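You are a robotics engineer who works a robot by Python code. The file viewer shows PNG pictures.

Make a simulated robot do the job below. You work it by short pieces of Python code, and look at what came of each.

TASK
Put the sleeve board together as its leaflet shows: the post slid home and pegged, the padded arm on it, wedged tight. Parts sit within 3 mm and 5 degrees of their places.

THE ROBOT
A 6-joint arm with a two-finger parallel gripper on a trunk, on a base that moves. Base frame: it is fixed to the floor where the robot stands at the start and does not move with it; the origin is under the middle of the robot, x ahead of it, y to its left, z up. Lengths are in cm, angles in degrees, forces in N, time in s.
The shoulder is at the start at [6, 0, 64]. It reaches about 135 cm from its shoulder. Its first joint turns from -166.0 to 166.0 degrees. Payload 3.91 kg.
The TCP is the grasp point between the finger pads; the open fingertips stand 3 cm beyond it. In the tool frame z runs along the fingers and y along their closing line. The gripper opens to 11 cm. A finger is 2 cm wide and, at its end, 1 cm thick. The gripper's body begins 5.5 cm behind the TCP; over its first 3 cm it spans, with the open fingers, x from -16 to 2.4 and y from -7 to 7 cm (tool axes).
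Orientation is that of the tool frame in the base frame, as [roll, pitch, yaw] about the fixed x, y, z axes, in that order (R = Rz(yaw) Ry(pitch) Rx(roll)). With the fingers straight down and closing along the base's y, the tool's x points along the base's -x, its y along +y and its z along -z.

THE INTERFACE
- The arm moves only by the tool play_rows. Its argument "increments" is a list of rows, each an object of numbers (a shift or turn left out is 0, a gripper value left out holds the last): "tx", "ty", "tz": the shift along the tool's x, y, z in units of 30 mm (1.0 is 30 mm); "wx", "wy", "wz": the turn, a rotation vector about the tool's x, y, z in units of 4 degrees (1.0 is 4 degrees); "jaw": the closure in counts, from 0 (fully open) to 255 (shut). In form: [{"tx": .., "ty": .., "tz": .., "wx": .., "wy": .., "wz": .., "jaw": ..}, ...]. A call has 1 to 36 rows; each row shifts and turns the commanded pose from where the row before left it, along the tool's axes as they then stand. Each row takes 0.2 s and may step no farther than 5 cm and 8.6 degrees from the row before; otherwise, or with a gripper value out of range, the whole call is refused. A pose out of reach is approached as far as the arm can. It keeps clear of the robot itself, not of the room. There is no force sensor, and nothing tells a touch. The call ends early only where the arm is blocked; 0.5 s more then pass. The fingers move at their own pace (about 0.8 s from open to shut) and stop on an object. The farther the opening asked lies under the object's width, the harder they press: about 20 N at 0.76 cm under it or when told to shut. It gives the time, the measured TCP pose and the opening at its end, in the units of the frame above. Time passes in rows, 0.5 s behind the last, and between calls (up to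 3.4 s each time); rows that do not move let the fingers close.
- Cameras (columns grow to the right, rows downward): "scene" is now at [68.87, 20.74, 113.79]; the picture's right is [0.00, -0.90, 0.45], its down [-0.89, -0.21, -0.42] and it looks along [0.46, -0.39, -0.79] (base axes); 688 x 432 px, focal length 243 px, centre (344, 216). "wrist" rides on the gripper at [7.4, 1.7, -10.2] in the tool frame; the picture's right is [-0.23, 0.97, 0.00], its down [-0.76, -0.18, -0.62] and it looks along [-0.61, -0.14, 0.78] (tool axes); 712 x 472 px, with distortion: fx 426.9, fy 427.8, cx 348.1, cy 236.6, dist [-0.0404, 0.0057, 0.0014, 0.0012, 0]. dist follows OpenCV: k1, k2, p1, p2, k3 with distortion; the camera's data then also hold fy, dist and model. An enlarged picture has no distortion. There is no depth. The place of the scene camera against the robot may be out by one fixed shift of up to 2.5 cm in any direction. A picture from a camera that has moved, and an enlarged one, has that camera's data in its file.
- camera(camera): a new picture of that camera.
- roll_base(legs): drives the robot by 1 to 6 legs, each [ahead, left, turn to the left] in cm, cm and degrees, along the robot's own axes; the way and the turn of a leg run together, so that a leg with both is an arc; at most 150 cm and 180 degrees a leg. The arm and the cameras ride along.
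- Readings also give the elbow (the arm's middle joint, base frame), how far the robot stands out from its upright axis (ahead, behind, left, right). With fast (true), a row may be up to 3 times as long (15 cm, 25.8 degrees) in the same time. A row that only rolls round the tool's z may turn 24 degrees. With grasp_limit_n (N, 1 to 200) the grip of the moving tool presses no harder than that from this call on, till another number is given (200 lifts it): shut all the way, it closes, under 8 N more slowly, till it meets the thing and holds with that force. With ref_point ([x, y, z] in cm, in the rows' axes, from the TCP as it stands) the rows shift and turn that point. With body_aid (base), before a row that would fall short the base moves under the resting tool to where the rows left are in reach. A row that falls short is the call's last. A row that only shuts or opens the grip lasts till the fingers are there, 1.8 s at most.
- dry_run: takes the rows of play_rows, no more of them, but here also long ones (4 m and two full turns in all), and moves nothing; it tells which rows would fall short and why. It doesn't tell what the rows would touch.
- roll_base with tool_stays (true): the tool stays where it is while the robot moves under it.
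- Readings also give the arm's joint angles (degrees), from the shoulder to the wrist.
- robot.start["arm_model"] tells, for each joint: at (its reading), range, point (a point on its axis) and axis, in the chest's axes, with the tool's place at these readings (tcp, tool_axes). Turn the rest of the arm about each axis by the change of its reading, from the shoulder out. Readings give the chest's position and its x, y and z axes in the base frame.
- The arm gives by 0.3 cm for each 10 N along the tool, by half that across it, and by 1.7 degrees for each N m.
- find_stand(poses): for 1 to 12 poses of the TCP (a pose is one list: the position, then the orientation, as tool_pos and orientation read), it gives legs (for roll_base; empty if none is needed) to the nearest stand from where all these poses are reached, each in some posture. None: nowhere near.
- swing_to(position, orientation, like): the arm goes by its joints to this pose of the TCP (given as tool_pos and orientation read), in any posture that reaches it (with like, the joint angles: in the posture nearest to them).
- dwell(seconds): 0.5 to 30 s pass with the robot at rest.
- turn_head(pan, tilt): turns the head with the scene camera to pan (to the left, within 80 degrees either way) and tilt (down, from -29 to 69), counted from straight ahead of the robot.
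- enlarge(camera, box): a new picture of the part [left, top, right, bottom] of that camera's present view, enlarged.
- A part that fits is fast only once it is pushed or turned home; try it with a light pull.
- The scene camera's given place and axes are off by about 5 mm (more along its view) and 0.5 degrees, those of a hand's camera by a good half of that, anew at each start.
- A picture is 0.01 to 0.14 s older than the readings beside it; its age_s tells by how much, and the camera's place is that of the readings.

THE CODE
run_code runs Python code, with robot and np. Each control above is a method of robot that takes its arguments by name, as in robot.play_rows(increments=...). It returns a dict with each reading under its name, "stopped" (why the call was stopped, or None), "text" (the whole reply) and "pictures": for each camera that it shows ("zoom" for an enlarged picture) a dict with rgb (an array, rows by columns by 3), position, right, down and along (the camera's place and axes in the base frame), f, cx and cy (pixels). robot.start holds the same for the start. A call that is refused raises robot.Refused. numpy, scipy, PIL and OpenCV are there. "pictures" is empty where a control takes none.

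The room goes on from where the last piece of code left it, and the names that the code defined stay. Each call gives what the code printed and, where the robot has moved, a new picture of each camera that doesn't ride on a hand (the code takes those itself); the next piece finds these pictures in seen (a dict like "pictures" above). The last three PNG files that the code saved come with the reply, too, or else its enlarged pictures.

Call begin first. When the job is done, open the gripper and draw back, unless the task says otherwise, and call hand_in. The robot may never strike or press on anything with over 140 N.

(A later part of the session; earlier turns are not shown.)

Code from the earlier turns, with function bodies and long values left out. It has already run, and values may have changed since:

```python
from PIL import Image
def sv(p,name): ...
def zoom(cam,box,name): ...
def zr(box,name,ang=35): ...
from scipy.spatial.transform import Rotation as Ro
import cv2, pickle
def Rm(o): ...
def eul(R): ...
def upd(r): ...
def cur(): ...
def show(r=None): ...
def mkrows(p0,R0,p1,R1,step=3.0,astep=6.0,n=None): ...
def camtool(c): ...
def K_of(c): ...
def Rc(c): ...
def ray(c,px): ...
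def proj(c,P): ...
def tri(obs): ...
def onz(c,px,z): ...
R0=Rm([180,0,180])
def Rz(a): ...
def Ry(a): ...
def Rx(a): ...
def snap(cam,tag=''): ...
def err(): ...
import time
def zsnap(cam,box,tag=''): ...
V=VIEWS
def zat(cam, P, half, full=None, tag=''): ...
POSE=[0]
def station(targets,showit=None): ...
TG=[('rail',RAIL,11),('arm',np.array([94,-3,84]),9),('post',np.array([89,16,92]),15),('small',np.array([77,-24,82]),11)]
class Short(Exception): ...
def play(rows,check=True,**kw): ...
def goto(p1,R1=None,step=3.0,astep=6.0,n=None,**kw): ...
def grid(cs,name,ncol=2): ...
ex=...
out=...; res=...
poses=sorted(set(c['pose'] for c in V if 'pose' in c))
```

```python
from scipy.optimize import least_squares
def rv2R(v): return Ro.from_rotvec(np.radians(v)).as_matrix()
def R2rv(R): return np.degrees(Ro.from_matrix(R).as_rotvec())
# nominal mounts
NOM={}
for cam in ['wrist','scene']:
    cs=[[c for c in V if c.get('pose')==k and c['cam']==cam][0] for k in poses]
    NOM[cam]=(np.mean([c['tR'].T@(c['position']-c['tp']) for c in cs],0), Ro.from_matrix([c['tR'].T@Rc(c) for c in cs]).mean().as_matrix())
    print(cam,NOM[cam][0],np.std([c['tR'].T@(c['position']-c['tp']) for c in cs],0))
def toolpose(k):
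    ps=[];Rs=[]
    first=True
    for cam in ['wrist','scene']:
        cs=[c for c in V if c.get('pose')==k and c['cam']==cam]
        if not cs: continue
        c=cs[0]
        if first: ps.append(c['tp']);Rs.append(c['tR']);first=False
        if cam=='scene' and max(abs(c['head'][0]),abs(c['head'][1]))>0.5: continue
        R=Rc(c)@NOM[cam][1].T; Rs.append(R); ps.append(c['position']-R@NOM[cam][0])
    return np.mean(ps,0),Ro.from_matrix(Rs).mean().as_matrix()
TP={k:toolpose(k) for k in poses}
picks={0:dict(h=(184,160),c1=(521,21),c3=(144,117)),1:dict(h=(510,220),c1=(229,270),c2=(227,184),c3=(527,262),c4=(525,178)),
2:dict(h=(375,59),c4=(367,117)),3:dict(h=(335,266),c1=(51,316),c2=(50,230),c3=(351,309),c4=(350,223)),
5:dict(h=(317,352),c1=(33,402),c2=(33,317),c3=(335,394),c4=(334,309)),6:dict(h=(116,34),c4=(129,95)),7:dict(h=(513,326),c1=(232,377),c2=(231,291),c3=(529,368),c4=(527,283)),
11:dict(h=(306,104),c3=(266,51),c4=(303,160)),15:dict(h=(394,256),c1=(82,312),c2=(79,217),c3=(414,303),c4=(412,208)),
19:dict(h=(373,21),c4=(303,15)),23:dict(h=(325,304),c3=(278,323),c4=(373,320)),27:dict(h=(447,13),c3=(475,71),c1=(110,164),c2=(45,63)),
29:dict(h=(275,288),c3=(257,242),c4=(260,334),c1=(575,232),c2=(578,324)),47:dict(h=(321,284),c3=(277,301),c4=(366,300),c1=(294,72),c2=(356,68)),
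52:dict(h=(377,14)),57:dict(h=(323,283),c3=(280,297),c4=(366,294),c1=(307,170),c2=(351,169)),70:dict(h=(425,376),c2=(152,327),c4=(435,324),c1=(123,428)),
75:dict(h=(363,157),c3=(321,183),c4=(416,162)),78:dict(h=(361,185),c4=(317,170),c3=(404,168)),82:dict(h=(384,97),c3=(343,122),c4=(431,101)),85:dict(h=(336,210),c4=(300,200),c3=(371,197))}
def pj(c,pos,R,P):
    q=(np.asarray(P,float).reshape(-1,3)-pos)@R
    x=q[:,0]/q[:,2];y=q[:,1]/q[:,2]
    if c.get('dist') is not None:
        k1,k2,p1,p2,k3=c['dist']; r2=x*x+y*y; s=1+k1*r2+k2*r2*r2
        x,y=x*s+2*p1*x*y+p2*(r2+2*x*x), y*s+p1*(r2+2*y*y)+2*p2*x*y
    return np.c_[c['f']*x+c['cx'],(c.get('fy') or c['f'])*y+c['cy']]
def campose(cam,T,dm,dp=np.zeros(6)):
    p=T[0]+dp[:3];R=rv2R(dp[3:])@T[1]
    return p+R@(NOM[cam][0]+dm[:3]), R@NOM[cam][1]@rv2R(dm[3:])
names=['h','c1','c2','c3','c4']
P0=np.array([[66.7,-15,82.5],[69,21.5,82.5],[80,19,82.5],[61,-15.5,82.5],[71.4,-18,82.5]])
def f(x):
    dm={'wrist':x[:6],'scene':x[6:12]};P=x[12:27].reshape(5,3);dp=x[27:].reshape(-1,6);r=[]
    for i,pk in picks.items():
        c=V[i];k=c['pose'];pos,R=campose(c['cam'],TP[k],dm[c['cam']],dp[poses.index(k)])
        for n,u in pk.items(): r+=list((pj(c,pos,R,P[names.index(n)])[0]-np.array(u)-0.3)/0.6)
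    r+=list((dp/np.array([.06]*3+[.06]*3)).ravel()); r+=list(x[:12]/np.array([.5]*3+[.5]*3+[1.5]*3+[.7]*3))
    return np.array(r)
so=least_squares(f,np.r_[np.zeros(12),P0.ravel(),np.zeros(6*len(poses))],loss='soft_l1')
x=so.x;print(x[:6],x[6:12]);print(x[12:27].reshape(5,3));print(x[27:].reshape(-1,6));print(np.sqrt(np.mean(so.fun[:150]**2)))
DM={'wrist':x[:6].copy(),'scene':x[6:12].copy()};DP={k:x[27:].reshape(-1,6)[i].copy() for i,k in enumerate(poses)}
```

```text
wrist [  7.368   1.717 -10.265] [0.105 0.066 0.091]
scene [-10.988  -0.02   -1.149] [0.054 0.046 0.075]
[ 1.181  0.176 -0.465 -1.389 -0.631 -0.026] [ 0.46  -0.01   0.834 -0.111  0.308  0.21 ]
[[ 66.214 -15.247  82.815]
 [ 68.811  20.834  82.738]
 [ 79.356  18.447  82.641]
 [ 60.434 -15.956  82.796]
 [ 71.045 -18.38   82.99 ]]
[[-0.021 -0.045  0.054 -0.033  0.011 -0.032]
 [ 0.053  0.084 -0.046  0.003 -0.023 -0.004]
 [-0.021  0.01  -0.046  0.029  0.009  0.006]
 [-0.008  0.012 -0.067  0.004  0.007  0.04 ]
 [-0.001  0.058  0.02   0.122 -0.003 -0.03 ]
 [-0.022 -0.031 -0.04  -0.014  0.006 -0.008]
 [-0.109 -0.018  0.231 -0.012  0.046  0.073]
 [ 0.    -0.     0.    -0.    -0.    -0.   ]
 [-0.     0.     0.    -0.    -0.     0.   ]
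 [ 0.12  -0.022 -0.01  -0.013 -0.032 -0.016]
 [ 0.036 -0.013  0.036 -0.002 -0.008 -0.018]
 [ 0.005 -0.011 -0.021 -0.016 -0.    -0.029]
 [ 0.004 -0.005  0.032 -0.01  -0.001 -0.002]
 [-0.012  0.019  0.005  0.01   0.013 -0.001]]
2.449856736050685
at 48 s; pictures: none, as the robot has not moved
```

```python
P=x[12:27].reshape(5,3)
for i,pk in picks.items():
    c=V[i];k=c['pose'];pos,R=campose(c['cam'],TP[k],DM[c['cam']],DP[k])
    print(i,c['cam'],k,{n:np.round(pj(c,pos,R,P[names.index(n)])[0]-np.array(u)-0.3,1).tolist() for n,u in pk.items()})
```

```text
0 wrist -1 {'h': [1.5, -2.0], 'c1': [-0.8, -4.3], 'c3': [-0.6, 0.3]}
1 scene -1 {'h': [-0.1, -0.6], 'c1': [-0.2, -0.4], 'c2': [-0.1, 0.1], 'c3': [-0.7, 0.2], 'c4': [0.5, -1.7]}
2 wrist -2 {'h': [-1.2, -1.9], 'c4': [-0.7, -1.5]}
3 scene -2 {'h': [-0.5, -0.7], 'c1': [-0.1, 0.1], 'c2': [-0.2, -0.0], 'c3': [0.2, -0.8], 'c4': [-0.8, -0.8]}
5 scene -3 {'h': [-0.0, -0.5], 'c1': [1.0, 0.6], 'c2': [-0.1, -0.6], 'c3': [-1.3, 0.2], 'c4': [-2.4, -0.1]}
6 wrist -4 {'h': [-0.5, -0.3], 'c4': [-0.5, -0.2]}
7 scene -4 {'h': [-0.2, -0.6], 'c1': [-0.3, -0.3], 'c2': [-1.2, -0.2], 'c3': [0.2, -0.1], 'c4': [1.3, -0.2]}
11 wrist 1 {'h': [-0.7, -0.0], 'c3': [-2.3, -0.4], 'c4': [0.3, -0.7]}
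15 scene 1 {'h': [0.6, -0.4], 'c1': [-1.5, -0.2], 'c2': [-0.1, -0.5], 'c3': [-0.9, 0.2], 'c4': [-0.7, -0.5]}
19 wrist 2 {'h': [3.0, -0.2], 'c4': [3.0, -0.6]}
23 scene 2 {'h': [1.6, -0.1], 'c3': [1.0, -0.5], 'c4': [1.7, 0.5]}
27 wrist 3 {'h': [0.6, 1.5], 'c3': [1.4, 0.4], 'c1': [7.5, 1.0], 'c2': [6.3, 3.6]}
29 scene 3 {'h': [1.9, 2.3], 'c3': [1.9, 2.8], 'c4': [1.2, 2.9], 'c1': [0.5, 3.0], 'c2': [-0.7, 1.2]}
47 scene 6 {'h': [0.6, -0.2], 'c3': [0.2, 0.3], 'c4': [-0.0, 0.1], 'c1': [0.1, 0.2], 'c2': [0.1, -0.3]}
52 wrist 7 {'h': [5.5, 4.9]}
57 scene 7 {'h': [1.3, 0.3], 'c3': [0.0, 0.2], 'c4': [0.6, 0.0], 'c1': [0.7, 0.1], 'c2': [-0.4, 0.8]}
70 scene 8 {'h': [-0.2, -0.1], 'c2': [0.1, 0.2], 'c4': [0.3, 0.5], 'c1': [-0.0, -0.6]}
75 wrist 9 {'h': [-0.2, 0.6], 'c3': [-0.9, 0.1], 'c4': [-0.6, 0.9]}
78 scene 9 {'h': [-1.0, 0.2], 'c4': [-0.7, 0.3], 'c3': [-0.9, 0.3]}
82 wrist 10 {'h': [-0.2, 1.5], 'c3': [-0.3, 1.7], 'c4': [0.1, -2.0]}
85 scene 10 {'h': [-0.5, 0.6], 'c4': [1.3, 0.1], 'c3': [-0.7, 0.2]}
at 48 s; pictures: none, as the robot has not moved
```

```python
SP=np.array([.3]*3+[.3]*3)
def f(x):
    dm={'wrist':x[:6],'scene':x[6:12]};P=x[12:27].reshape(5,3);dp=x[27:].reshape(-1,6);r=[]
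    for i,pk in picks.items():
        c=V[i];k=c['pose'];pos,R=campose(c['cam'],TP[k],dm[c['cam']],dp[poses.index(k)])
        for n,u in pk.items(): r+=list((pj(c,pos,R,P[names.index(n)])[0]-np.array(u)-0.3)/0.6)
    r+=list((dp/SP).ravel()); r+=list(x[:12]/np.array([.5]*3+[.5]*3+[1.5]*3+[.7]*3))
    return np.array(r)
so=least_squares(f,x)
x=so.x;print(x[:6],x[6:12]);print(x[12:27].reshape(5,3));print(np.c_[poses,x[27:].reshape(-1,6)]);print(np.sqrt(np.mean(so.fun[:150]**2)))
DM={'wrist':x[:6].copy(),'scene':x[6:12].copy()};DP={k:x[27:].reshape(-1,6)[i].copy() for i,k in enumerate(poses)}
P=x[12:27].reshape(5,3)
for i,pk in picks.items():
    c=V[i];k=c['pose'];pos,R=campose(c['cam'],TP[k],DM[c['cam']],DP[k])
    print(i,c['cam'],k,{n:np.round(pj(c,pos,R,P[names.index(n)])[0]-np.array(u)-0.3,1).tolist() for n,u in pk.items()})
```

```text
[ 0.357 -0.338 -0.157 -0.334 -0.066 -0.021] [ 0.471 -0.157  1.223 -0.217  0.    -0.039]
[[ 66.351 -15.199  82.616]
 [ 68.717  20.755  82.505]
 [ 79.255  18.587  82.22 ]
 [ 60.611 -15.902  82.622]
 [ 71.109 -18.287  82.781]]
[[-4.    -0.201 -0.376  0.254  0.285 -0.36  -0.47 ]
 [-3.     0.149  0.485 -0.305 -0.185  0.068 -0.024]
 [-2.     0.034 -0.152 -0.464  0.403 -0.05  -0.037]
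 [-1.    -0.215  0.205 -0.131 -0.505 -0.121  0.423]
 [ 1.     0.095 -0.149 -0.092  0.443  0.098 -0.164]
 [ 2.    -0.074 -0.032 -0.33  -0.034 -0.1   -0.192]
 [ 3.     0.113  0.025  0.285 -0.028  0.192  0.552]
 [ 4.     0.    -0.    -0.    -0.     0.     0.   ]
 [ 5.     0.    -0.    -0.     0.     0.    -0.   ]
 [ 6.     0.164 -0.029 -0.069  0.051 -0.14  -0.05 ]
 [ 7.    -0.038 -0.196  0.585 -0.396  0.167 -0.181]
 [ 8.    -0.068  0.069 -0.124  0.013 -0.006 -0.177]
 [ 9.     0.029  0.038  0.204 -0.042 -0.049 -0.126]
 [10.     0.012  0.111  0.187  0.112  0.362  0.27 ]]
1.8094485740491815
0 wrist -1 {'h': [-0.4, -1.4], 'c1': [-0.4, -2.7], 'c3': [-2.2, 0.2]}
1 scene -1 {'h': [-0.1, -1.1], 'c1': [-1.1, -2.1], 'c2': [-0.8, -1.6], 'c3': [-1.0, -0.2], 'c4': [0.6, -1.6]}
2 wrist -2 {'h': [-1.2, -0.8], 'c4': [-1.0, 0.0]}
3 scene -2 {'h': [-1.0, -0.7], 'c1': [-0.2, 0.0], 'c2': [-0.1, -0.0], 'c3': [-0.2, -0.0], 'c4': [-1.0, -0.9]}
5 scene -3 {'h': [1.0, -0.5], 'c1': [0.7, 0.9], 'c2': [-0.2, -1.1], 'c3': [-0.4, 0.6], 'c4': [-1.3, 0.0]}
6 wrist -4 {'h': [-0.9, -0.6], 'c4': [-1.2, -0.4]}
7 scene -4 {'h': [-0.8, -1.3], 'c1': [0.1, -0.5], 'c2': [-1.9, 0.1], 'c3': [0.2, -0.4], 'c4': [0.4, -0.6]}
11 wrist 1 {'h': [-0.5, 0.3], 'c3': [-2.3, -0.8], 'c4': [0.1, 0.1]}
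15 scene 1 {'h': [-0.0, -0.9], 'c1': [-0.8, -0.3], 'c2': [0.3, 0.1], 'c3': [-1.5, 0.2], 'c4': [-1.2, -0.8]}
19 wrist 2 {'h': [1.8, 0.0], 'c4': [1.9, -0.6]}
23 scene 2 {'h': [2.0, -0.0], 'c3': [0.9, -0.3], 'c4': [2.1, 0.8]}
27 wrist 3 {'h': [0.4, 1.1], 'c3': [0.5, 0.6], 'c1': [3.4, 0.7], 'c2': [2.2, 1.1]}
29 scene 3 {'h': [1.7, 1.0], 'c3': [2.4, 1.4], 'c4': [0.6, 0.7], 'c1': [1.6, 3.9], 'c2': [-0.4, 1.7]}
47 scene 6 {'h': [0.6, -0.2], 'c3': [0.1, 0.0], 'c4': [-0.5, 0.3], 'c1': [0.0, 0.1], 'c2': [-0.0, -0.2]}
52 wrist 7 {'h': [3.1, 0.9]}
57 scene 7 {'h': [2.1, 0.8], 'c3': [1.6, 0.2], 'c4': [0.3, 0.4], 'c1': [0.9, 0.0], 'c2': [-0.6, 1.1]}
70 scene 8 {'h': [-0.2, -0.4], 'c2': [-0.1, 0.5], 'c4': [0.4, 0.5], 'c1': [-0.1, -0.4]}
75 wrist 9 {'h': [-0.5, 0.3], 'c3': [-1.5, 0.4], 'c4': [-1.3, 0.6]}
78 scene 9 {'h': [-1.6, 0.0], 'c4': [-0.7, 0.3], 'c3': [-1.6, 0.2]}
82 wrist 10 {'h': [-0.1, 1.3], 'c3': [-0.5, 1.4], 'c4': [-0.5, -1.6]}
85 scene 10 {'h': [-1.3, 0.6], 'c4': [1.2, -0.2], 'c3': [-1.6, 0.6]}
at 48 s; pictures: none, as the robot has not moved
```

```python
SP=np.array([.06]*3+[.06]*3)
def campose(cam,T,dm,dp=np.zeros(6)):
    p=T[0]+dp[:3];R=rv2R(dp[3:])@T[1]
    return p+R@(NOM[cam][0]+dm[:3])+(dm[6:9] if len(dm)>6 else 0), R@NOM[cam][1]@rv2R(dm[3:6])
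def f(x):
    dm={'wrist':x[:6],'scene':x[6:15]};P=x[15:30].reshape(5,3);dp=x[30:].reshape(-1,6);r=[]
    for i,pk in picks.items():
        c=V[i];k=c['pose'];pos,R=campose(c['cam'],TP[k],dm[c['cam']],dp[poses.index(k)])
        for n,u in pk.items(): r+=list((pj(c,pos,R,P[names.index(n)])[0]-np.array(u)-0.3)/0.6)
    r+=list((dp/SP).ravel()); r+=list(x[:15]/np.array([.4]*3+[.4]*3+[.6]*3+[.6]*3+[1.5]*3))
    return np.array(r)
so=least_squares(f,np.r_[np.zeros(15),P0.ravel(),np.zeros(6*len(poses))])
x=so.x;print(x[:6],x[6:15]);print(x[15:30].reshape(5,3));print(np.c_[poses,x[30:].reshape(-1,6)]);print(np.sqrt(np.mean(so.fun[:150]**2)))
DM={'wrist':x[:6].copy(),'scene':x[6:15].copy()};DP={k:x[30:].reshape(-1,6)[i].copy() for i,k in enumerate(poses)}
P=x[15:30].reshape(5,3)
for i,pk in picks.items():
    c=V[i];k=c['pose'];pos,R=campose(c['cam'],TP[k],DM[c['cam']],DP[k])
    print(i,c['cam'],k,{n:np.round(pj(c,pos,R,P[names.index(n)])[0]-np.array(u)-0.3,1).tolist() for n,u in pk.items()})
```

```text
[ 0.071 -0.294 -0.19   0.288 -0.077 -0.374] [ 0.562  0.039  0.578  0.029  0.408  0.213  0.456  0.104 -0.845]
[[ 66.492 -15.224  82.021]
 [ 69.177  21.043  81.951]
 [ 79.742  18.49   82.052]
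 [ 60.735 -15.937  81.975]
 [ 71.358 -18.366  82.139]]
[[-4.    -0.006 -0.008  0.047 -0.017  0.001 -0.011]
 [-3.     0.038  0.061 -0.04   0.014 -0.032  0.023]
 [-2.    -0.012 -0.039  0.023 -0.007 -0.005  0.039]
 [-1.     0.003  0.032 -0.059  0.025  0.011  0.023]
 [ 1.     0.006  0.07   0.085  0.059 -0.007 -0.016]
 [ 2.    -0.002 -0.043 -0.029 -0.02  -0.001 -0.017]
 [ 3.     0.023  0.006  0.003 -0.013 -0.005 -0.003]
 [ 4.    -0.     0.    -0.     0.    -0.     0.   ]
 [ 5.    -0.     0.    -0.    -0.     0.    -0.   ]
 [ 6.     0.023 -0.016 -0.018 -0.018 -0.015 -0.011]
 [ 7.    -0.007  0.005  0.015 -0.     0.004  0.005]
 [ 8.     0.003 -0.03   0.014 -0.017 -0.004 -0.043]
 [ 9.    -0.012 -0.042  0.003 -0.023  0.003 -0.007]
 [10.    -0.057  0.004 -0.043  0.027  0.046 -0.006]]
0.8339434397607222
0 wrist -1 {'h': [0.5, -0.4], 'c1': [0.1, -0.0], 'c3': [-0.8, 1.1]}
1 scene -1 {'h': [-0.2, 0.3], 'c1': [-0.1, 0.0], 'c2': [0.7, 0.4], 'c3': [-1.1, 0.5], 'c4': [-0.2, -0.7]}
2 wrist -2 {'h': [-0.1, -0.1], 'c4': [-0.2, 0.4]}
3 scene -2 {'h': [0.0, 0.1], 'c1': [0.2, 0.4], 'c2': [-0.3, 0.3], 'c3': [0.5, -0.5], 'c4': [-0.4, 0.0]}
5 scene -3 {'h': [0.9, -0.3], 'c1': [1.0, 0.5], 'c2': [-0.6, -0.3], 'c3': [-0.6, -0.0], 'c4': [-1.6, -0.2]}
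6 wrist -4 {'h': [0.7, -0.5], 'c4': [-0.4, 0.1]}
7 scene -4 {'h': [0.0, -0.2], 'c1': [-0.2, -0.2], 'c2': [-0.4, 0.1], 'c3': [0.2, -0.1], 'c4': [1.0, 0.1]}
11 wrist 1 {'h': [0.1, 0.5], 'c3': [-0.4, -0.2], 'c4': [0.4, 0.3]}
15 scene 1 {'h': [1.0, 0.3], 'c1': [-0.9, 0.1], 'c2': [0.3, -0.3], 'c3': [-0.7, 0.3], 'c4': [-0.6, 0.5]}
19 wrist 2 {'h': [-0.1, 0.3], 'c4': [0.2, -0.9]}
23 scene 2 {'h': [0.2, -0.0], 'c3': [0.1, -0.5], 'c4': [0.2, 0.3]}
27 wrist 3 {'h': [-0.5, 0.5], 'c3': [0.1, -0.1], 'c1': [0.6, 0.2], 'c2': [-0.0, -0.5]}
29 scene 3 {'h': [0.2, -0.2], 'c3': [0.2, 0.3], 'c4': [-0.4, 0.6], 'c1': [0.4, 0.3], 'c2': [-0.2, -0.3]}
47 scene 6 {'h': [0.2, -0.2], 'c3': [0.2, 0.2], 'c4': [-0.3, 0.0], 'c1': [0.2, 0.5], 'c2': [0.1, -0.3]}
52 wrist 7 {'h': [0.2, 0.3]}
57 scene 7 {'h': [0.6, 0.1], 'c3': [-0.4, -0.0], 'c4': [-0.0, -0.0], 'c1': [0.5, 0.1], 'c2': [-0.6, 0.3]}
70 scene 8 {'h': [0.2, 0.0], 'c2': [-0.1, 0.0], 'c4': [0.4, 0.4], 'c1': [-0.2, -0.6]}
75 wrist 9 {'h': [0.3, -0.1], 'c3': [-0.9, -0.4], 'c4': [0.3, 0.4]}
78 scene 9 {'h': [-0.0, -0.4], 'c4': [0.3, -0.1], 'c3': [-0.5, -0.2]}
82 wrist 10 {'h': [-0.1, 0.7], 'c3': [-0.5, 0.8], 'c4': [0.4, -2.5]}
85 scene 10 {'h': [-0.1, -0.3], 'c4': [1.8, -0.6], 'c3': [-0.6, -0.5]}
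at 48 s; pictures: none, as the robot has not moved
```

```python
def cal(c):
    k=c['pose']
    if k not in TP: TP[k]=toolpose(k)
    pos,R=campose(c['cam'],TP[k],DM[c['cam']],DP.get(k,np.zeros(6)))
    d=dict(c); d['position']=pos; d['right'],d['down'],d['along']=R.T
    if d.get('fy') is None: d['fy']=d['f']
    return d
def T2(*a): 
    P,e=tri([(cal(V[i]),np.array(u)+0.5) for i,u in a]); return P,e
def frame(o,yaw): return np.array(o,float),Rz(yaw)
d=(P[1]+P[2])/2-(P[3]+P[4])/2; byaw=np.degrees(np.arctan2(d[1],d[0])); print(byaw,np.linalg.norm(d))
FB=frame(P[0],byaw)
def loc(F,p): return F[1].T@(p-F[0])
print([loc(FB,p) for p in P])
# rails: V9 top view, V58 low view, V62 low view
for n,a in dict(railL_out_mouth=[(9,(448,391)),(58,(74,306))],railR_out_mouth=[(9,(440,81)),(58,(503,296))],railL_in_end=[(9,(177,295)),(58,(242,76))],railR_in_end=[(9,(173,192)),(58,(361,73))],
   stopL=[(9,(124,401)),(58,(132,43))],stopR=[(9,(116,89)),(58,(474,37))],chamL1=[(9,(445,297)),(58,(205,303))],chamL2=[(9,(428,289)),(58,(221,284))]).items():
    p,e=T2(*a); print(n,loc(FB,p),e)
c=cal(V[62])
def onplane(c,px,F,ax,val):
    d=F[1].T@ray(c,np.array(px)+0.5); o=loc(F,c['position']); return o+d*(val-o[ax])/d[ax]
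um=loc(FB,T2((9,(448,391)),(58,(74,306)))[0])[0]
for n,px in dict(a=(131,143),b=(135,169),c=(139,193),d=(217,192),e=(214,168),f=(266,166),g=(567,131),h=(567,160),i=(566,183),j=(488,186),k=(436,162)).items(): print(n,onplane(c,px,FB,0,um))
ue=loc(FB,P[3])[0]
for n,px in dict(a=(87,343),b=(95,377),c=(97,387),d=(604,327),e=(601,373)).items(): print(n,onplane(c,px,FB,0,ue))
for px in [(321,260),(379,259),(350,237),(350,283)]: print('hole',onplane(c,px,FB,2,0))
print('post')
for n,a in dict(topback_R=[(8,(359,376)),(64,(169,217))],topfront_R=[(8,(371,61)),(64,(439,217))],topback_L=[(8,(258,374)),(64,(165,193))],topfront_L=[(8,(272,57)),(64,(423,193))],
  ten_base_back=[(8,(334,335)),(64,(205,208))],ten_base_front=[(8,(340,177)),(64,(336,208))],ten_top_back=[(8,(195,359)),(64,(219,65))],ten_top_front=[(8,(202,166)),(64,(347,65))],
  hole_tb=[(8,(249,289)),(64,(259,105))],hole_tf=[(8,(252,231)),(64,(301,105))],hole_bb=[(8,(306,283)),(64,(253,170))],hole_bf=[(8,(308,231)),(64,(295,170))],
  foot_back=[(8,(522,327)),(50,(201,266))],foot_front=[(8,(529,124)),(50,(388,262))],nose=[(7,(211,32)),(59,(634,162))],noseL=[(7,(173,31)),(59,(615,147))]).items():
    print(n,*T2(*a))
```

```text
77.16186853099796 37.8646216916441
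[array([0., 0., 0.]), array([35.957,  5.441, -0.07 ]), array([35.815, -5.428,  0.031]), array([-1.974,  5.455, -0.046]), array([-1.982, -5.442,  0.118])]
railL_out_mouth [2.048 4.968 1.759] [0.02, 0.02]
railR_out_mouth [ 2.049 -4.951  1.759] [0.04, 0.04]
railL_in_end [10.694  1.66   1.76 ] [0.05, 0.05]
railR_in_end [10.739 -1.657  1.763] [0.03, 0.03]
stopL [12.465  4.989  1.715] [0.02, 0.02]
stopR [12.465 -4.965  1.693] [0.04, 0.04]
chamL1 [2.058 1.962 1.749] [0.02, 0.02]
chamL2 [2.626 1.65  1.787] [0.01, 0.01]
a [2.048 4.98  1.709]
b [2.048 5.005 0.862]
c [2.048 5.02  0.057]
d [2.048 3.214 0.028]
e [2.048 3.2   0.834]
f [2.048 2.004 0.859]
g [ 2.048 -4.904  1.772]
h [ 2.048 -4.938  0.824]
i [ 2.048 -4.941  0.051]
j [ 2.048 -3.112  0.012]
k [ 2.048 -1.908  0.86 ]
a [-1.974  5.494 -0.051]
b [-1.974  5.503 -1.221]
c [-1.974  5.513 -1.575]
d [-1.974 -5.419  0.033]
e [-1.974 -5.433 -1.558]
hole [ 0.014  0.682 -0.   ]
hole [ 0.002 -0.607  0.   ]
hole [0.643 0.062 0.   ]
hole [-0.634  0.012  0.   ]
post
topback_R [84.01  15.353 92.144] [0.05, 0.05]
topfront_R [93.528 12.491 92.25 ] [0.02, 0.02]
topback_L [84.893 18.336 92.19 ] [0.0, 0.0]
topfront_L [94.405 15.419 92.289] [0.0, 0.0]
ten_base_back [85.5   15.667 92.299] [0.0, 0.0]
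ten_base_front [90.216 14.274 92.33 ] [0.02, 0.02]
ten_top_back [85.723 15.893 97.226] [0.03, 0.03]
ten_top_front [90.11  14.604 97.248] [0.04, 0.04]
hole_tb [87.137 15.215 95.935] [0.04, 0.04]
hole_tf [88.566 14.759 95.954] [0.04, 0.04]
hole_bb [87.142 15.237 93.667] [0.03, 0.03]
hole_bf [88.608 14.791 93.684] [0.01, 0.01]
foot_back [83.573 13.917 81.266] [0.12, 0.12]
foot_front [92.993 11.186 81.213] [0.09, 0.09]
nose [103.185   9.438  92.371] [0.03, 0.03]
noseL [104.238  12.56   92.228] [0.04, 0.04]
at 48 s; pictures: none, as the robot has not moved
```

```python
print('peg top',*T2((10,(263,210)),(63,(274,100)),(55,(492,215)),(51,(296,32))))
print('cup top',*T2((10,(131,194)),(63,(247,228)),(55,(469,96))))
for n,a in dict(thick_top_a=[(10,(458,140)),(65,(413,29))],thick_top_b=[(10,(495,104)),(65,(477,85))],thin_top_a=[(10,(600,326)),(65,(188,342))],thin_top_b=[(10,(636,293)),(65,(257,417))],
   thick_bot_a=[(10,(399,133)),(51,(337,320))],thin_bot_a=[(10,(568,319)),(65,(185,356))]).items(): print(n,*T2(*a))
for n,a in dict(m1=[(49,(262,99)),(61,(271,148))],m2=[(49,(333,98)),(61,(319,148))],m3=[(49,(367,269)),(61,(370,224))],m4=[(49,(295,269)),(61,(317,224))],
  e1=[(50,(393,331)),(61,(117,96))],e2=[(50,(639,325)),(61,(408,99))],e1b=[(50,(381,357)),(61,(110,135))],pad=[(49,(155,313)),(61,(222,232))],pad2=[(49,(563,312)),(61,(513,235))],tip=[(7,(672,150)),(5,(460,177)),(78,(171,35))]).items(): print(n,*T2(*a))
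grid([V[17],V[25],V[72],V[80]],'a.png')
```

```text
peg top [ 76.836 -18.588  85.831] [0.09, 0.05, 0.05, 0.11]
cup top [ 76.885 -18.583  81.58 ] [0.07, 0.17, 0.16]
thick_top_a [ 76.2   -27.046  82.021] [0.01, 0.01]
thick_top_b [ 76.843 -28.249  81.981] [0.03, 0.03]
thin_top_a [ 70.128 -30.324  81.173] [0.05, 0.05]
thin_top_b [ 70.773 -31.504  81.178] [0.02, 0.02]
thick_bot_a [ 76.29  -27.001  80.433] [0.05, 0.05]
thin_bot_a [ 70.171 -30.31   80.405] [0.04, 0.04]
m1 [93.186 -0.224 83.877] [0.08, 0.08]
m2 [94.801 -0.739 83.93 ] [0.05, 0.05]
m3 [93.299 -5.693 84.043] [0.04, 0.04]
m4 [91.708 -5.196 83.998] [0.03, 0.03]
e1 [89.755  4.658 83.966] [0.04, 0.04]
e2 [100.283   1.721  83.904] [0.06, 0.06]
e1b [89.739  4.672 82.279] [0.06, 0.06]
pad [87.7   -5.746 84.688] [0.09, 0.09]
pad2 [96.376 -8.274 84.747] [0.0, 0.0]
tip [ 83.461 -36.816  84.881] [0.03, 0.04, 0.05]
at 48 s; pictures: a.png
```

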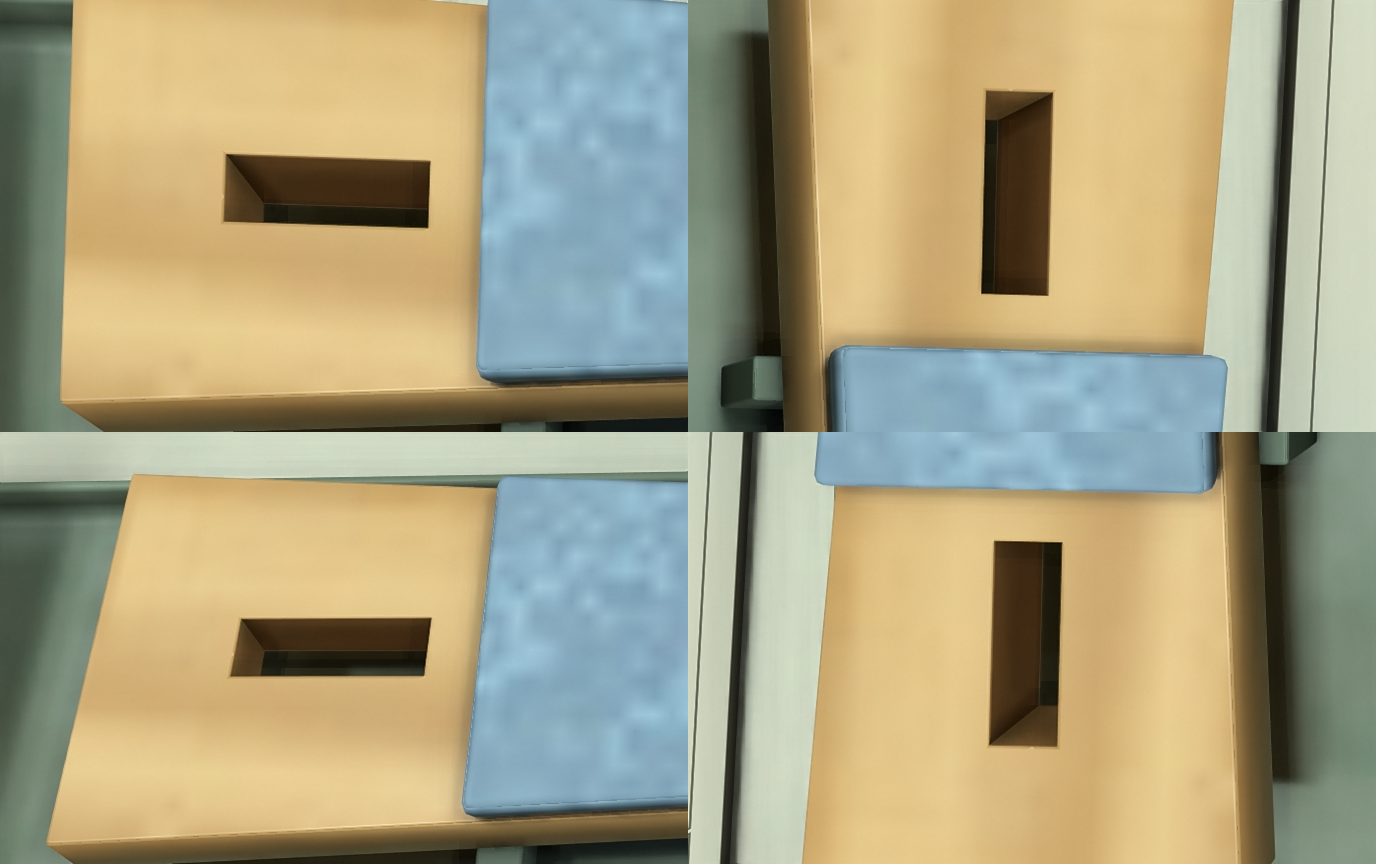

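```python
from scipy.spatial import ConvexHull
from scipy.ndimage import map_coordinates, gaussian_filter
def box(x0,x1,y0,y1,z0,z1): return np.array([[x,y,z] for x in(x0,x1) for y in(y0,y1) for z in(z0,z1)],float)
def loop(pts): return [(pts[i],pts[(i+1)%len(pts)]) for i in range(len(pts))]
def circ(r,z,n=24,c=(0,0)):
    r=r/np.cos(np.pi/n/1.5); return loop([(c[0]+r*np.cos(a),c[1]+r*np.sin(a),z) for a in np.arange(n)*2*np.pi/n])
DIM=dict(
 base=dict(u0=-1.98,u1=35.9,hw=5.45,th=1.6,rm=2.05,rs=10.72,re=12.46,ro=4.97,ri=1.655,rh=1.75,lb=0.85,hr=0.64),
 post=dict(L=9.95,ht=1.55,H=11.85,fw=2.75,fh=0.8,nl=20.0,nt=1.0,nz=6.3,t0=1.3,t1=6.22,tw=0.76,TH=5.0,tc=0.2,tz=0.5,h0=3.0,h1=4.5,hz0=1.42,hz1=3.68),
 arm=dict(ml=2.6,mw=0.84,a0=-6.45,w0=5.46,w1=2.75,a1=32.6,th=1.7,p0=4.0,ph=0.8),
 peg=dict(r=0.58,L=5.45,ch=0.15),
 wedge=dict(L=6.9,hw=0.68,h0=1.6,h1=0.77))
def E_base(d,C=None):
    g=lambda *k:[d[i] for i in k]
    u0,u1,hw,th,rm,rs,re,ro,ri,rh,lb,hr=g('u0','u1','hw','th','rm','rs','re','ro','ri','rh','lb','hr')
    E=loop([(u0,-hw,0),(u1,-hw,0),(u1,hw,0),(u0,hw,0)])+circ(hr,0)
    for s in(1,-1):
        E+=[((rm,s*ro,rh),(re,s*ro,rh)),((rm+.6,s*ri,rh),(rs,s*ri,rh)),((rm,s*ro,rh),(rm,s*(ri+.3),rh)),((rm,s*ro,0),(rm,s*ro,rh)),((rm,s*3.1,lb),(rm,s*(ri+.3),lb)),((u0,s*hw,0),(u0,s*hw,-th))]
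    E+=[((rs,-ri,rh),(rs,ri,rh)),((re,-ro,rh),(re,ro,rh))]
    return E
def S_base(d):
    S=[box(d['u0'],d['u1'],-d['hw'],d['hw'],-d['th'],0),box(d['rs'],d['re'],-d['ro'],d['ro'],0,d['rh'])]
    for s in(1,-1): S+=[box(d['rm'],d['rs'],s*d['ri'],s*d['ro'],d['lb'],d['rh']),box(d['rm'],d['rs'],s*2.85,s*d['ro'],0,d['lb']+.1)]
    return S
def E_post(d,C=None):
    L,ht,H,fw,fh,nl,nt,nz,t0,t1,tw,TH,tc,tz,h0,h1,hz0,hz1=[d[k] for k in 'L ht H fw fh nl nt nz t0 t1 tw TH tc tz h0 h1 hz0 hz1'.split()]
    E=[((0,-ht,H),(0,ht,H)),((nl,-ht,H),(nl,ht,H)),((0,-fw,0),(0,fw,0))]
    for s in(1,-1):
        y=s*ht;t=s*tw
        E+=[((0,y,H),(nl,y,H)),((0,y,fh),(0,y,H)),((L,y,fh),(L,y,nz)),((L,y,nz),(nl,y,H-nt)),((nl,y,H-nt),(nl,y,H)),
            ((0,s*fw,fh),(L-.6,s*fw,fh)),((0,s*fw,0),(L-.6,s*fw,0)),((0,s*fw,0),(0,s*fw,fh)),((0,s*fw,fh),(0,y,fh)),
            ((t0,t,H),(t0,t,H+TH-tz)),((t1,t,H),(t1,t,H+TH-tz)),((t0+tc,s*(tw-tc),H+TH),(t1-tc,s*(tw-tc),H+TH))]
        E+=[((h0,t,H+hz0),(h1,t,H+hz0)),((h0,t,H+hz0),(h0,t,H+hz1-.6)),((h1,t,H+hz0),(h1,t,H+hz1-.6))]
    E+=[((t0+tc,-tw+tc,H+TH),(t0+tc,tw-tc,H+TH)),((t1-tc,-tw+tc,H+TH),(t1-tc,tw-tc,H+TH))]
    return E
def S_post(d):
    H=d['H'];ht=d['ht']
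    return [box(0,d['L'],-ht,ht,0,H),box(0,d['L'],-d['fw'],d['fw'],0,d['fh']),
      np.array([[x,s*ht,z] for s in(1,-1) for x,z in[(d['L']-.1,d['nz']),(d['L']-.1,H),(d['nl'],H),(d['nl'],H-d['nt'])]]),
      np.r_[box(d['t0'],d['t1'],-d['tw'],d['tw'],H-.1,H+d['TH']-d['tz']),box(d['t0']+d['tc'],d['t1']-d['tc'],-d['tw']+d['tc'],d['tw']-d['tc'],H,H+d['TH'])]]
def armw(d,x): return d['w0']+(d['w1']-d['w0'])*(x-d['a0'])/(d['a1']-d['a0'])
def E_arm(d,C=None):
    ml,mw,a0,w0,w1,a1,th=[d[k] for k in 'ml mw a0 w0 w1 a1 th'.split()]
    E=loop([(-ml,-mw,0),(ml,-mw,0),(ml,mw,0),(-ml,mw,0)])+[((a0,-w0,0),(a0,w0,0)),((a0,-w0,-th),(a0,w0,-th))]
    for s in(1,-1): E+=[((a0,s*w0,0),(3.5,s*armw(d,3.5),0)),((a0,s*w0,-th),(a1,s*w1,-th)),((a0,s*w0,0),(a0,s*w0,-th))]
    return E
def S_arm(d):
    tip=[(d['a1']+d['w1']*np.cos(a),d['w1']*np.sin(a)) for a in np.linspace(-np.pi/2,np.pi/2,7)]
    return [np.array([[x,y,z] for x,y in[(d['a0'],d['w0']),(d['a0'],-d['w0'])]+tip for z in(0,-d['th'])]),
            np.array([[x,y,z] for x,y in[(d['p0'],armw(d,d['p0'])),(d['p0'],-armw(d,d['p0']))]+tip for z in(0,d['ph'])])]
def E_peg(d,C):
    r,L,ch=d['r'],d['L'],d['ch']; D=np.hypot(C[0],C[1]); a=np.arctan2(C[1],C[0]); b=np.arccos(min(r/max(D,1e-6),1))
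    E=[((r*np.cos(a+s*b),r*np.sin(a+s*b),ch+.05),(r*np.cos(a+s*b),r*np.sin(a+s*b),L-ch-.05)) for s in(1,-1)]
    return E+circ(r-ch,L,16)
def S_peg(d): return [np.array([[(d['r']-.02)*np.cos(a),(d['r']-.02)*np.sin(a),z] for a in np.arange(12)*np.pi/6 for z in(.1,d['L']-.12)])]
def E_wedge(d,C=None):
    L,hw,h0,h1=d['L'],d['hw'],d['h0'],d['h1'];E=[]
    for s in(1,-1): E+=loop([(0,s*hw,0),(L,s*hw,0),(L,s*hw,h1),(0,s*hw,h0)])
    return E+[((x,-hw,z),(x,hw,z)) for x,z in[(0,0),(L,0),(L,h1),(0,h0)]]
def S_wedge(d): return [np.array([[x,s*d['hw'],z] for s in(1,-1) for x,z in[(0,0),(d['L'],0),(d['L'],d['h1']),(0,d['h0'])]])]
EF=dict(base=E_base,post=E_post,arm=E_arm,peg=E_peg,wedge=E_wedge);SF=dict(base=S_base,post=S_post,arm=S_arm,peg=S_peg,wedge=S_wedge)
def yawof(a,b): return np.degrees(np.arctan2(b[1]-a[1],b[0]-a[0]))
OBJ=dict(base=(FB[0].copy(),FB[1].copy()),post=(np.array([84.45,16.85,80.4]),Rz(-16.9)),arm=(np.array([93.25,-2.96,83.96]),Rz(-106.3)),
   peg=(np.array([76.84,-18.59,80.4]),np.eye(3)),wedge=(np.array([76.55,-27.63,80.4]),Rz(yawof((76.52,-27.65),(70.45,-30.91)))))
def hulls(objs):
    Hs=[]
    for n,(p,R) in objs.items():
        for S in SF[n](DIM[n]): Hs.append(ConvexHull(S@R.T+p).equations)
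    return Hs
def grip_hulls(T,w):
    p,R=T;S=[box(-2.8,2.8,-9,9,-14,-5.2)]
    for s in(1,-1): S.append(np.r_[box(-1.15,1.15,s*(w/2-.1),s*(w/2+1.3),-5.5,3.15),box(-1.6,1.6,s*(w/2-.1),s*(w/2+2.6),-5.5,-3)])
    return [ConvexHull(s@R.T+p).equations for s in S]
def visible(C,X,Hs,eps=0.04):
    vis=np.ones(len(X),bool);D=X-C
    for eq in Hs:
        a=eq[:,:3]@C+eq[:,3]+eps; b=D@eq[:,:3].T
        with np.errstate(divide='ignore',invalid='ignore'): t=-a/b
        lo=np.max(np.where(b<0,t,-1e9),1);hi=np.min(np.where(b>0,t,1e9),1)
        vis&=~((np.maximum(lo,0)<np.minimum(hi,1)))
    return vis
def samples(n,pose,c,Hs,sp=7):
    p,R=pose;C=c['position'];E=np.array(EF[n](DIM[n],R.T@(C-p)),float);W=E@R.T+p
    dep=np.maximum((W.mean(1)-C)@c['along'],4);ln=np.linalg.norm(W[:,1]-W[:,0],axis=1)
    ns=np.clip(np.round(ln*c['f']/dep/sp),1,70).astype(int)
    ei=np.repeat(np.arange(len(E)),ns);t=np.concatenate([(np.arange(k)+.5)/k for k in ns])
    X=W[ei,0]*(1-t[:,None])+W[ei,1]*t[:,None];dX=(W[ei,1]-W[ei,0])/ln[ei,None]
    q=(X-C)@Rc(c);ok=(q[:,2]>1.5)&(np.hypot(q[:,0],q[:,1])<q[:,2]*(1.2 if c.get('dist') is not None else 3))
    ei,t,X,dX=ei[ok],t[ok],X[ok],dX[ok]
    u=pj(c,C,Rc(c),X);tg=pj(c,C,Rc(c),X+dX*.01)-u;tl=np.linalg.norm(tg,axis=1);tg/=tl[:,None]+1e-12
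    H,Wd=c['rgb'].shape[:2];ok=(u[:,0]>5)&(u[:,0]<Wd-5)&(u[:,1]>5)&(u[:,1]<H-5)
    ok&=visible(C,X,Hs)
    return ei[ok],t[ok],X[ok],u[ok],tg[ok]
def measure(c,u,tg,rad,thr=4.0):
    if 'sm' not in V[c['id']]: V[c['id']]['sm']=gaussian_filter(np.sqrt(c['rgb'].astype(np.float32)/255)*255,(.7,.7,0))
    im=V[c['id']]['sm'];nr=np.c_[-tg[:,1],tg[:,0]];R_=int(np.ceil(np.max(rad)))+1;s=np.arange(-R_,R_+.01,.5)
    pts=u[:,None,None,:]+s[None,:,None,None]*nr[:,None,None,:]+np.array([-2,-1,0,1,2])[None,None,:,None]*tg[:,None,None,:]-.5
    pr=np.stack([map_coordinates(im[...,k],[pts[...,1],pts[...,0]],order=1,mode='nearest').mean(2) for k in range(3)],-1)
    g=np.linalg.norm(pr[:,2:]-pr[:,:-2],axis=2)/np.sqrt(3);s=s[1:-1]
    pk=(g[:,1:-1]>=g[:,:-2])&(g[:,1:-1]>g[:,2:]);sc=np.where(pk&(np.abs(s[1:-1])[None]<=rad[:,None]),g[:,1:-1]*np.exp(-.5*(s[None,1:-1]/rad[:,None]*1.3)**2),0)
    j=sc.argmax(1)+1;i=np.arange(len(u));ok=(sc.max(1)>0)&(g[i,j]>thr)
    w=np.stack([g[i,np.clip(j+k,0,len(s)-1)] for k in(-2,-1,0,1,2)],1);w=np.maximum(w-.4*g[i,j][:,None],0)
    off=s[j]+(w@np.array([-1,-.5,0,.5,1]))/(w.sum(1)+1e-9)
    return u+off[:,None]*nr,nr,ok,g[i,j]
def vh(c,objs):
    k=c['pose'];dp=DP.get(k,np.zeros(6));T=(TP[k][0]+dp[:3],rv2R(dp[3:])@TP[k][1])
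    return hulls(objs)+grip_hulls(T,c.get('w',11.0))
def overlay(i,objs,name=None,scale=1,occ=None):
    c=cal(V[i]);Hs=vh(c,{**(occ or {}),**objs});im=cv2.resize(c['rgb'],None,fx=scale,fy=scale,interpolation=cv2.INTER_CUBIC)
    for n,po in objs.items():
        ei,t,X,u,tg=samples(n,po,c,Hs,sp=5)
        for a in u*scale-.5: cv2.circle(im,(int(round(a[0]*16)),int(round(a[1]*16))),10,(255,0,0),-1,cv2.LINE_AA,4)
    if name: Image.fromarray(im).save(name)
    return dict(rgb=im)
grid([overlay(i,OBJ) for i in (8,58,59,54,10,61)],'a.png')
```

```text
at 48 s; pictures: a.png
```

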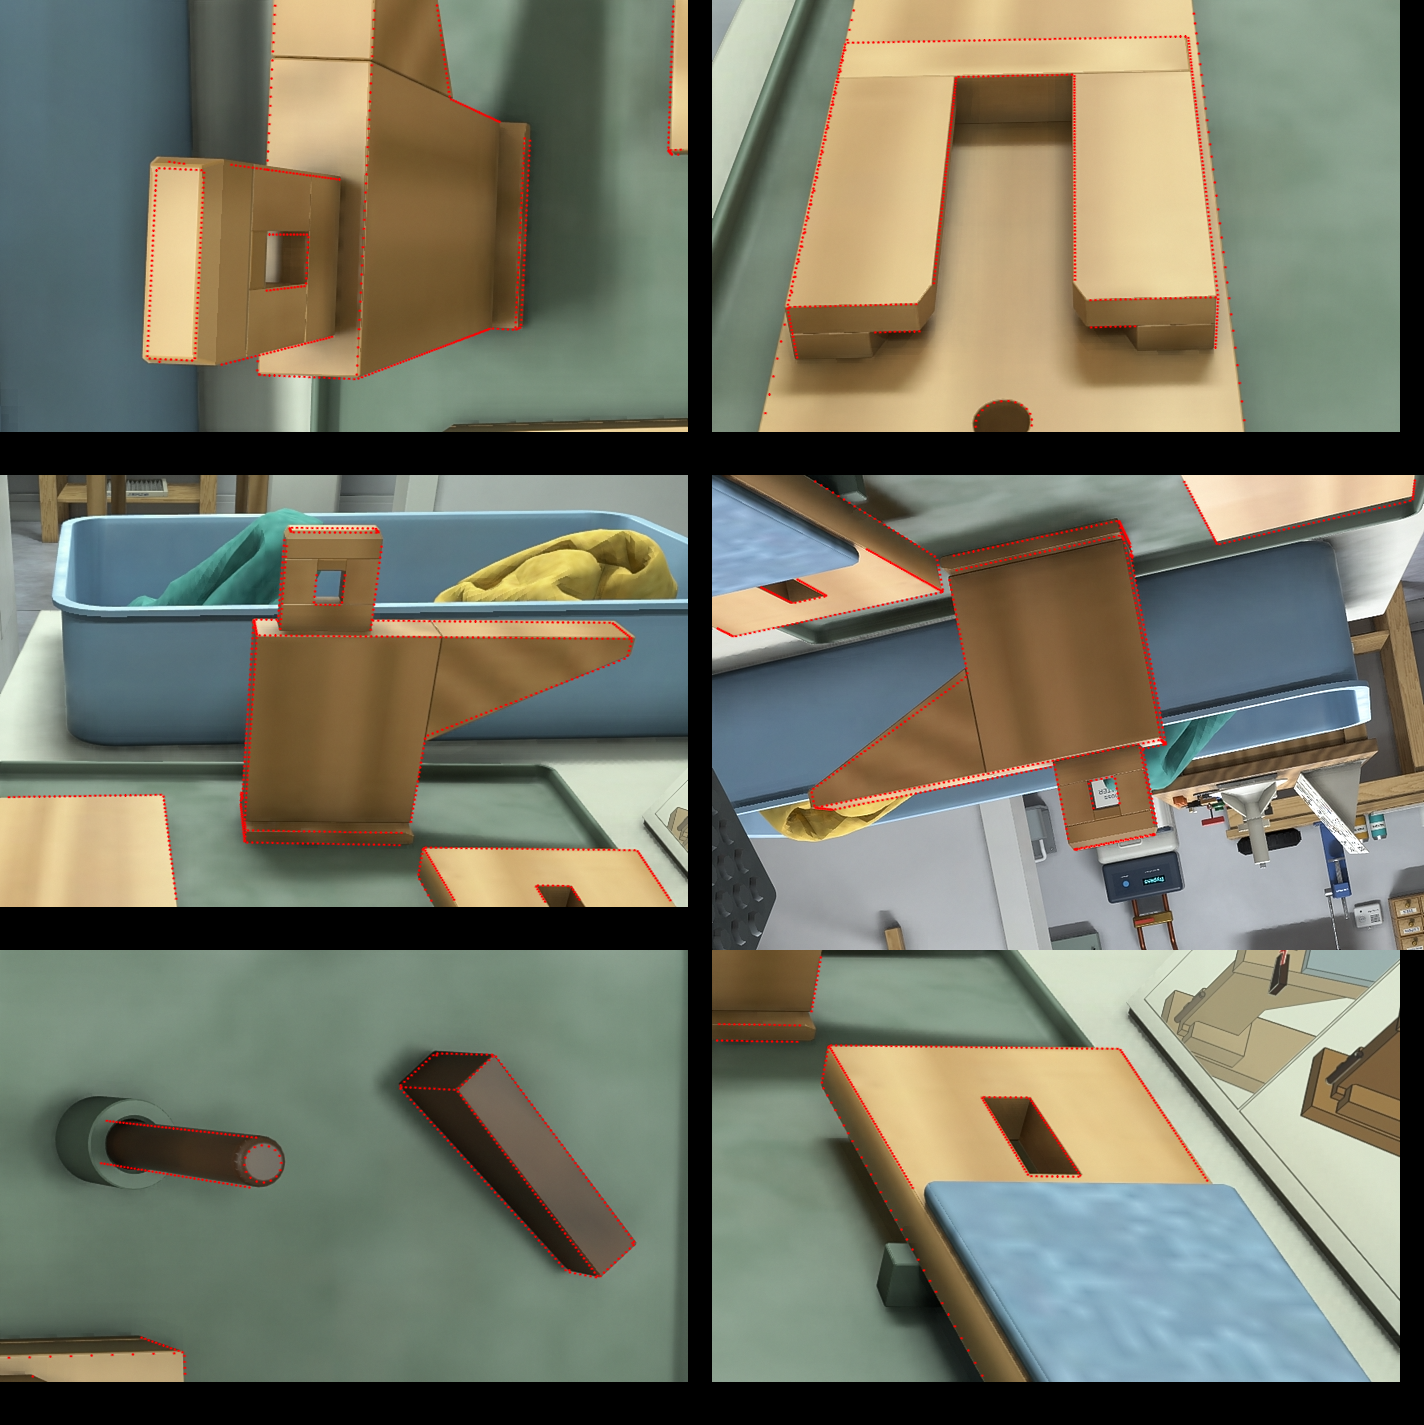

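```python
DC={}   # extra per-pose delta of the scene camera when the head is turned
def headzero(c): return max(abs(c['head'][0]),abs(c['head'][1]))<=0.5
def Ttrue(k):
    if k not in TP: TP[k]=toolpose(k)
    dp=DP.get(k,np.zeros(6)); return TP[k][0]+dp[:3],rv2R(dp[3:])@TP[k][1]
def cal(c):
    k=c['pose'];p,R=Ttrue(k);dm=DM[c['cam']]
    if c['cam']=='wrist' or headzero(c):
        pos=p+R@(NOM[c['cam']][0]+dm[:3])+(dm[6:9] if len(dm)>6 else 0); Rr=R@NOM[c['cam']][1]@rv2R(dm[3:6])
    else:
        t=TP[k][1].T@(c['position']-TP[k][0]);Q=TP[k][1].T@Rc(c);dc=DC.get(k,np.zeros(6))
        pos=p+R@(t+Q@NOM['scene'][1].T@dm[:3])+dm[6:9]+dc[:3]; Rr=rv2R(dc[3:])@R@Q@rv2R(dm[3:6])
        U,_,Vt=np.linalg.svd(Rr);Rr=U@Vt
    d=dict(c); d['position']=pos; d['right'],d['down'],d['along']=Rr.T
    if d.get('fy') is None: d['fy']=d['f']
    return d
def world(objs,held,k):
    p,R=Ttrue(k);o=dict(objs)
    for n,(q,Q) in held.items(): o[n]=(p+R@q,R@Q)
    return o
def fit(ids,objs,held={},free=(),dims={},calib=False,rads=(.25,.15,.1,.07),prior={},use=None,sdp=(.05,.05),verbose=True,minpx=2.0,freedp=True):
    # objs: world poses, held: poses in the tool frame; both are updated in place. prior[name]=(sig6) about the start pose
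    ks=sorted(set(V[i]['pose'] for i in ids));idx={};n=0
    def add(key,m):
        nonlocal n; idx[key]=np.arange(n,n+m); n+=m
    for o in free: add(('o',o),6)
    for o,kk in dims.items(): add(('d',o),len(kk))
    if calib: add(('m','wrist'),6);add(('m','scene'),9)
    for k in ks:
        add(('p',k),6);DP.setdefault(k,np.zeros(6))
        if any(V[i]['pose']==k and V[i]['cam']=='scene' and not headzero(V[i]) for i in ids): add(('c',k),6);DC.setdefault(k,np.zeros(6))
    start={o:(held if o in held else objs)[o] for o in free};d0={o:dict(DIM[o]) for o in dims}
    use=use or list(objs)+list(held)
    for rad in rads:
        obs=[]
        for i in ids:
            c=cal(V[i]);Wo=world(objs,held,c['pose']);Hs=hulls(Wo)+grip_hulls(Ttrue(c['pose']),c.get('w',11.0))+EXTRA
            for o in use:
                ei,t,X,u,tg=samples(o,Wo[o],c,Hs)
                if len(u)==0: continue
                ppc=c['f']/((X-c['position'])@c['along'])
                m,nr,ok,g=measure(c,u,tg,np.clip(rad*ppc,minpx,40))
                sig=np.sqrt(.35**2+(.012*ppc)**2)
                if ok.sum(): obs.append((i,o,ei[ok],t[ok],m[ok],nr[ok],sig[ok],ppc[ok]))
        for it in range(4):
            A=np.zeros((n,n));b=np.zeros(n);stat={}
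            for i,o,ei,t,m,nr,sig,ppc in obs:
                c=cal(V[i]);k=c['pose'];C=c['position'];Rr=Rc(c);pt,Rt=Ttrue(k);p,R=world(objs,held,k)[o];Cl=R.T@(C-p)
                def pts(d):
                    E=np.array(EF[o](d,Cl),float);return E[ei,0]*(1-t[:,None])+E[ei,1]*t[:,None]
                Xl=pts(DIM[o]);X=Xl@R.T+p;u=pj(c,C,Rr,X);r=((u-m)*nr).sum(1)
                g=np.stack([((pj(c,C,Rr,X+e*1e-3)-u)*nr).sum(1)/1e-3 for e in np.eye(3)],1);rd=np.pi/180
                cols=[];J=[]
                if o in free:
                    j=np.c_[g,np.cross(X-p,g)*rd]
                    if o in held: j=np.c_[j[:,:3]@Rt,j[:,3:]@Rt]
                    cols.append(idx['o',o]);J.append(j)
                if o in dims:
                    cols.append(idx['d',o]);J.append(np.stack([(((pts({**DIM[o],kk:DIM[o][kk]+1e-3})-Xl)@R.T)*g).sum(1)/1e-3 for kk in dims[o]],1))
                if calib:
                    j=np.c_[-g@Rt,-np.cross(X-C,g)@Rr*rd]
                    cols.append(idx['m',c['cam']]);J.append(j if c['cam']=='wrist' else np.c_[j,-g])
                if o not in held: cols.append(idx['p',k]);J.append(np.c_[-g,-np.cross(X-pt,g)*rd])
                if c['cam']=='scene' and not headzero(c): cols.append(idx['c',k]);J.append(np.c_[-g,-np.cross(X-C,g)*rd])
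                stat.setdefault(o,[]).append(r/ppc)
                if not cols: continue
                cols=np.concatenate(cols);J=np.hstack(J)
                s=np.maximum(sig,rad*ppc*.25);w=1/(1+(r/s/1.5)**2)/sig**2
                cnt=np.bincount(ei)[ei];w=w/np.maximum(1,cnt/5)
                A[np.ix_(cols,cols)]+=J.T@(J*w[:,None]);b[cols]+=J.T@(w*r)
            def pri(key,val,sg):
                sg=np.array(sg,float);A[idx[key],idx[key]]+=1/sg**2;b[idx[key]]+=np.array(val)/sg**2
            for o in free:
                p,R=(held if o in held else objs)[o];pri(('o',o),np.r_[p-start[o][0],R2rv(R@start[o][1].T)],prior.get(o,[1,1,1,3,3,3]))
            for o,kk in dims.items(): pri(('d',o),[DIM[o][q]-d0[o][q] for q in kk],[.2]*len(kk))
            if calib: pri(('m','wrist'),DM['wrist'],[.4]*3+[.4]*3);pri(('m','scene'),DM['scene'],[.6]*6+[1.5]*3)
            for k in ks:
                pri(('p',k),DP[k],[sdp[0]]*3+[sdp[1]]*3)
                if ('c',k) in idx: pri(('c',k),DC[k],[.12]*3+[.2]*3)
            dx=-np.linalg.solve(A,b)
            for key,ii in idx.items():
                v=dx[ii]
                if key[0]=='o':
                    D=held if key[1] in held else objs;p,R=D[key[1]];D[key[1]]=(p+v[:3],rv2R(v[3:])@R)
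                elif key[0]=='d':
                    for q,vv in zip(dims[key[1]],v): DIM[key[1]][q]+=vv
                elif key[0]=='m': DM[key[1]]=DM[key[1]]+v
                elif key[0]=='p': DP[key[1]]=DP[key[1]]+v
                elif key[0]=='c': DC[key[1]]=DC[key[1]]+v
    sd=np.sqrt(np.diag(np.linalg.inv(A)))
    if verbose:
        for o,rr in stat.items():
            rr=np.concatenate(rr);p,R=(held if o in held else objs)[o]
            print(o,'n',len(rr),'mad mm %.2f'%(10*np.median(abs(rr))),p,eul(R),'sd',sd[idx['o',o]] if o in free else '')
    return sd,idx
EXTRA=[ConvexHull(np.array([[76.86+1.15*np.cos(a),-18.59+1.15*np.sin(a),z] for a in np.arange(12)*np.pi/6 for z in(80.3,81.7)])).equations]
ids=[c['id'] for c in V if c['pose'] not in(4,5)]
t0=time.time()
dims=dict(base=list(DIM['base']),post=[k for k in DIM['post'] if k not in('tz','hz1')],arm=['ml','mw','a0','w0','w1','th'],peg=['r','L','ch'],wedge=list(DIM['wedge']))
sd,idx=fit(ids,OBJ,free=list(OBJ),dims=dims,calib=True,prior=dict(peg=[1,1,.03,3,3,.01]),rads=(.2,.12,.08))
print(time.time()-t0);print(DM, sd[idx['m','wrist']],sd[idx['m','scene']])
for o in DIM: print(o,{k:round(float(v),3) for k,v in DIM[o].items()})
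for k in poses: print(k,DP[k])
```

```text
base n 10958 mad mm 0.09 [ 66.491 -15.207  81.947] [ 0.031  0.036 77.147] sd [0.019 0.02  0.051 0.019 0.024 0.042]
post n 4014 mad mm 0.12 [84.435 16.78  80.374] [  0.108   0.028 -16.402] sd [0.034 0.043 0.053 0.03  0.024 0.047]
arm n 4954 mad mm 0.09 [93.234 -3.067 83.934] [  -0.084   -0.08  -106.007] sd [0.038 0.026 0.052 0.032 0.034 0.049]
wedge n 2285 mad mm 0.14 [ 76.579 -27.599  80.44 ] [   0.617    1.153 -151.589] sd [0.024 0.033 0.052 0.137 0.099 0.054]
peg n 1546 mad mm 0.17 [ 76.815 -18.596  80.401] [0.106 0.645 0.001] sd [0.022 0.024 0.03  0.062 0.051 0.01 ]
21.742176055908203
{'wrist': array([ 0.221, -0.31 ,  0.012,  0.081, -0.084, -0.162]), 'scene': array([ 0.589, -0.062,  0.589,  0.042,  0.333,  0.302,  0.461,  0.102, -0.898])} [0.026 0.022 0.079 0.018 0.035 0.03 ] [0.021 0.017 0.069 0.017 0.018 0.042 0.001 0.001 0.005]
base {'u0': -1.99, 'u1': 35.891, 'hw': 5.468, 'th': 1.602, 'rm': 2.007, 'rs': 10.716, 're': 12.441, 'ro': 4.974, 'ri': 1.661, 'rh': 1.786, 'lb': 0.904, 'hr': 0.642}
post {'L': 9.947, 'ht': 1.558, 'H': 11.825, 'fw': 2.812, 'fh': 0.712, 'nl': 20.216, 'nt': 0.962, 'nz': 5.872, 't0': 1.309, 't1': 6.272, 'tw': 0.792, 'TH': 5.089, 'tc': 0.162, 'tz': 0.5, 'h0': 3.03, 'h1': 4.555, 'hz0': 1.446, 'hz1': 3.68}
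arm {'ml': 2.534, 'mw': 0.834, 'a0': -6.438, 'w0': 5.448, 'w1': 2.968, 'a1': 32.6, 'th': 1.771, 'p0': 4.0, 'ph': 0.8}
peg {'r': 0.589, 'L': 5.462, 'ch': 0.088}
wedge {'L': 6.944, 'hw': 0.676, 'h0': 1.521, 'h1': 0.864}
-4 [-0.023 -0.003  0.058 -0.019 -0.004  0.047]
-3 [ 0.051  0.002 -0.075  0.016  0.035 -0.003]
-2 [-0.02   0.001  0.01  -0.039  0.029 -0.025]
-1 [ 0.031 -0.029 -0.079  0.093  0.036  0.021]
1 [-0.055  0.036  0.085  0.046 -0.102  0.022]
2 [-0.023 -0.015 -0.014 -0.006 -0.013 -0.056]
3 [ 0.015  0.054  0.028 -0.01  -0.003  0.056]
4 [-0.  0. -0.  0. -0.  0.]
5 [-0.  0. -0. -0.  0. -0.]
6 [ 0.014 -0.043  0.011  0.008 -0.043 -0.038]
7 [ 0.001  0.004  0.029 -0.012  0.037  0.011]
8 [ 0.008  0.04  -0.027 -0.081  0.013 -0.022]
9 [ 0.035 -0.048 -0.048 -0.008  0.028 -0.014]
10 [-0.033  0.002  0.02   0.021 -0.018 -0.007]
at 48 s; pictures: none, as the robot has not moved
```

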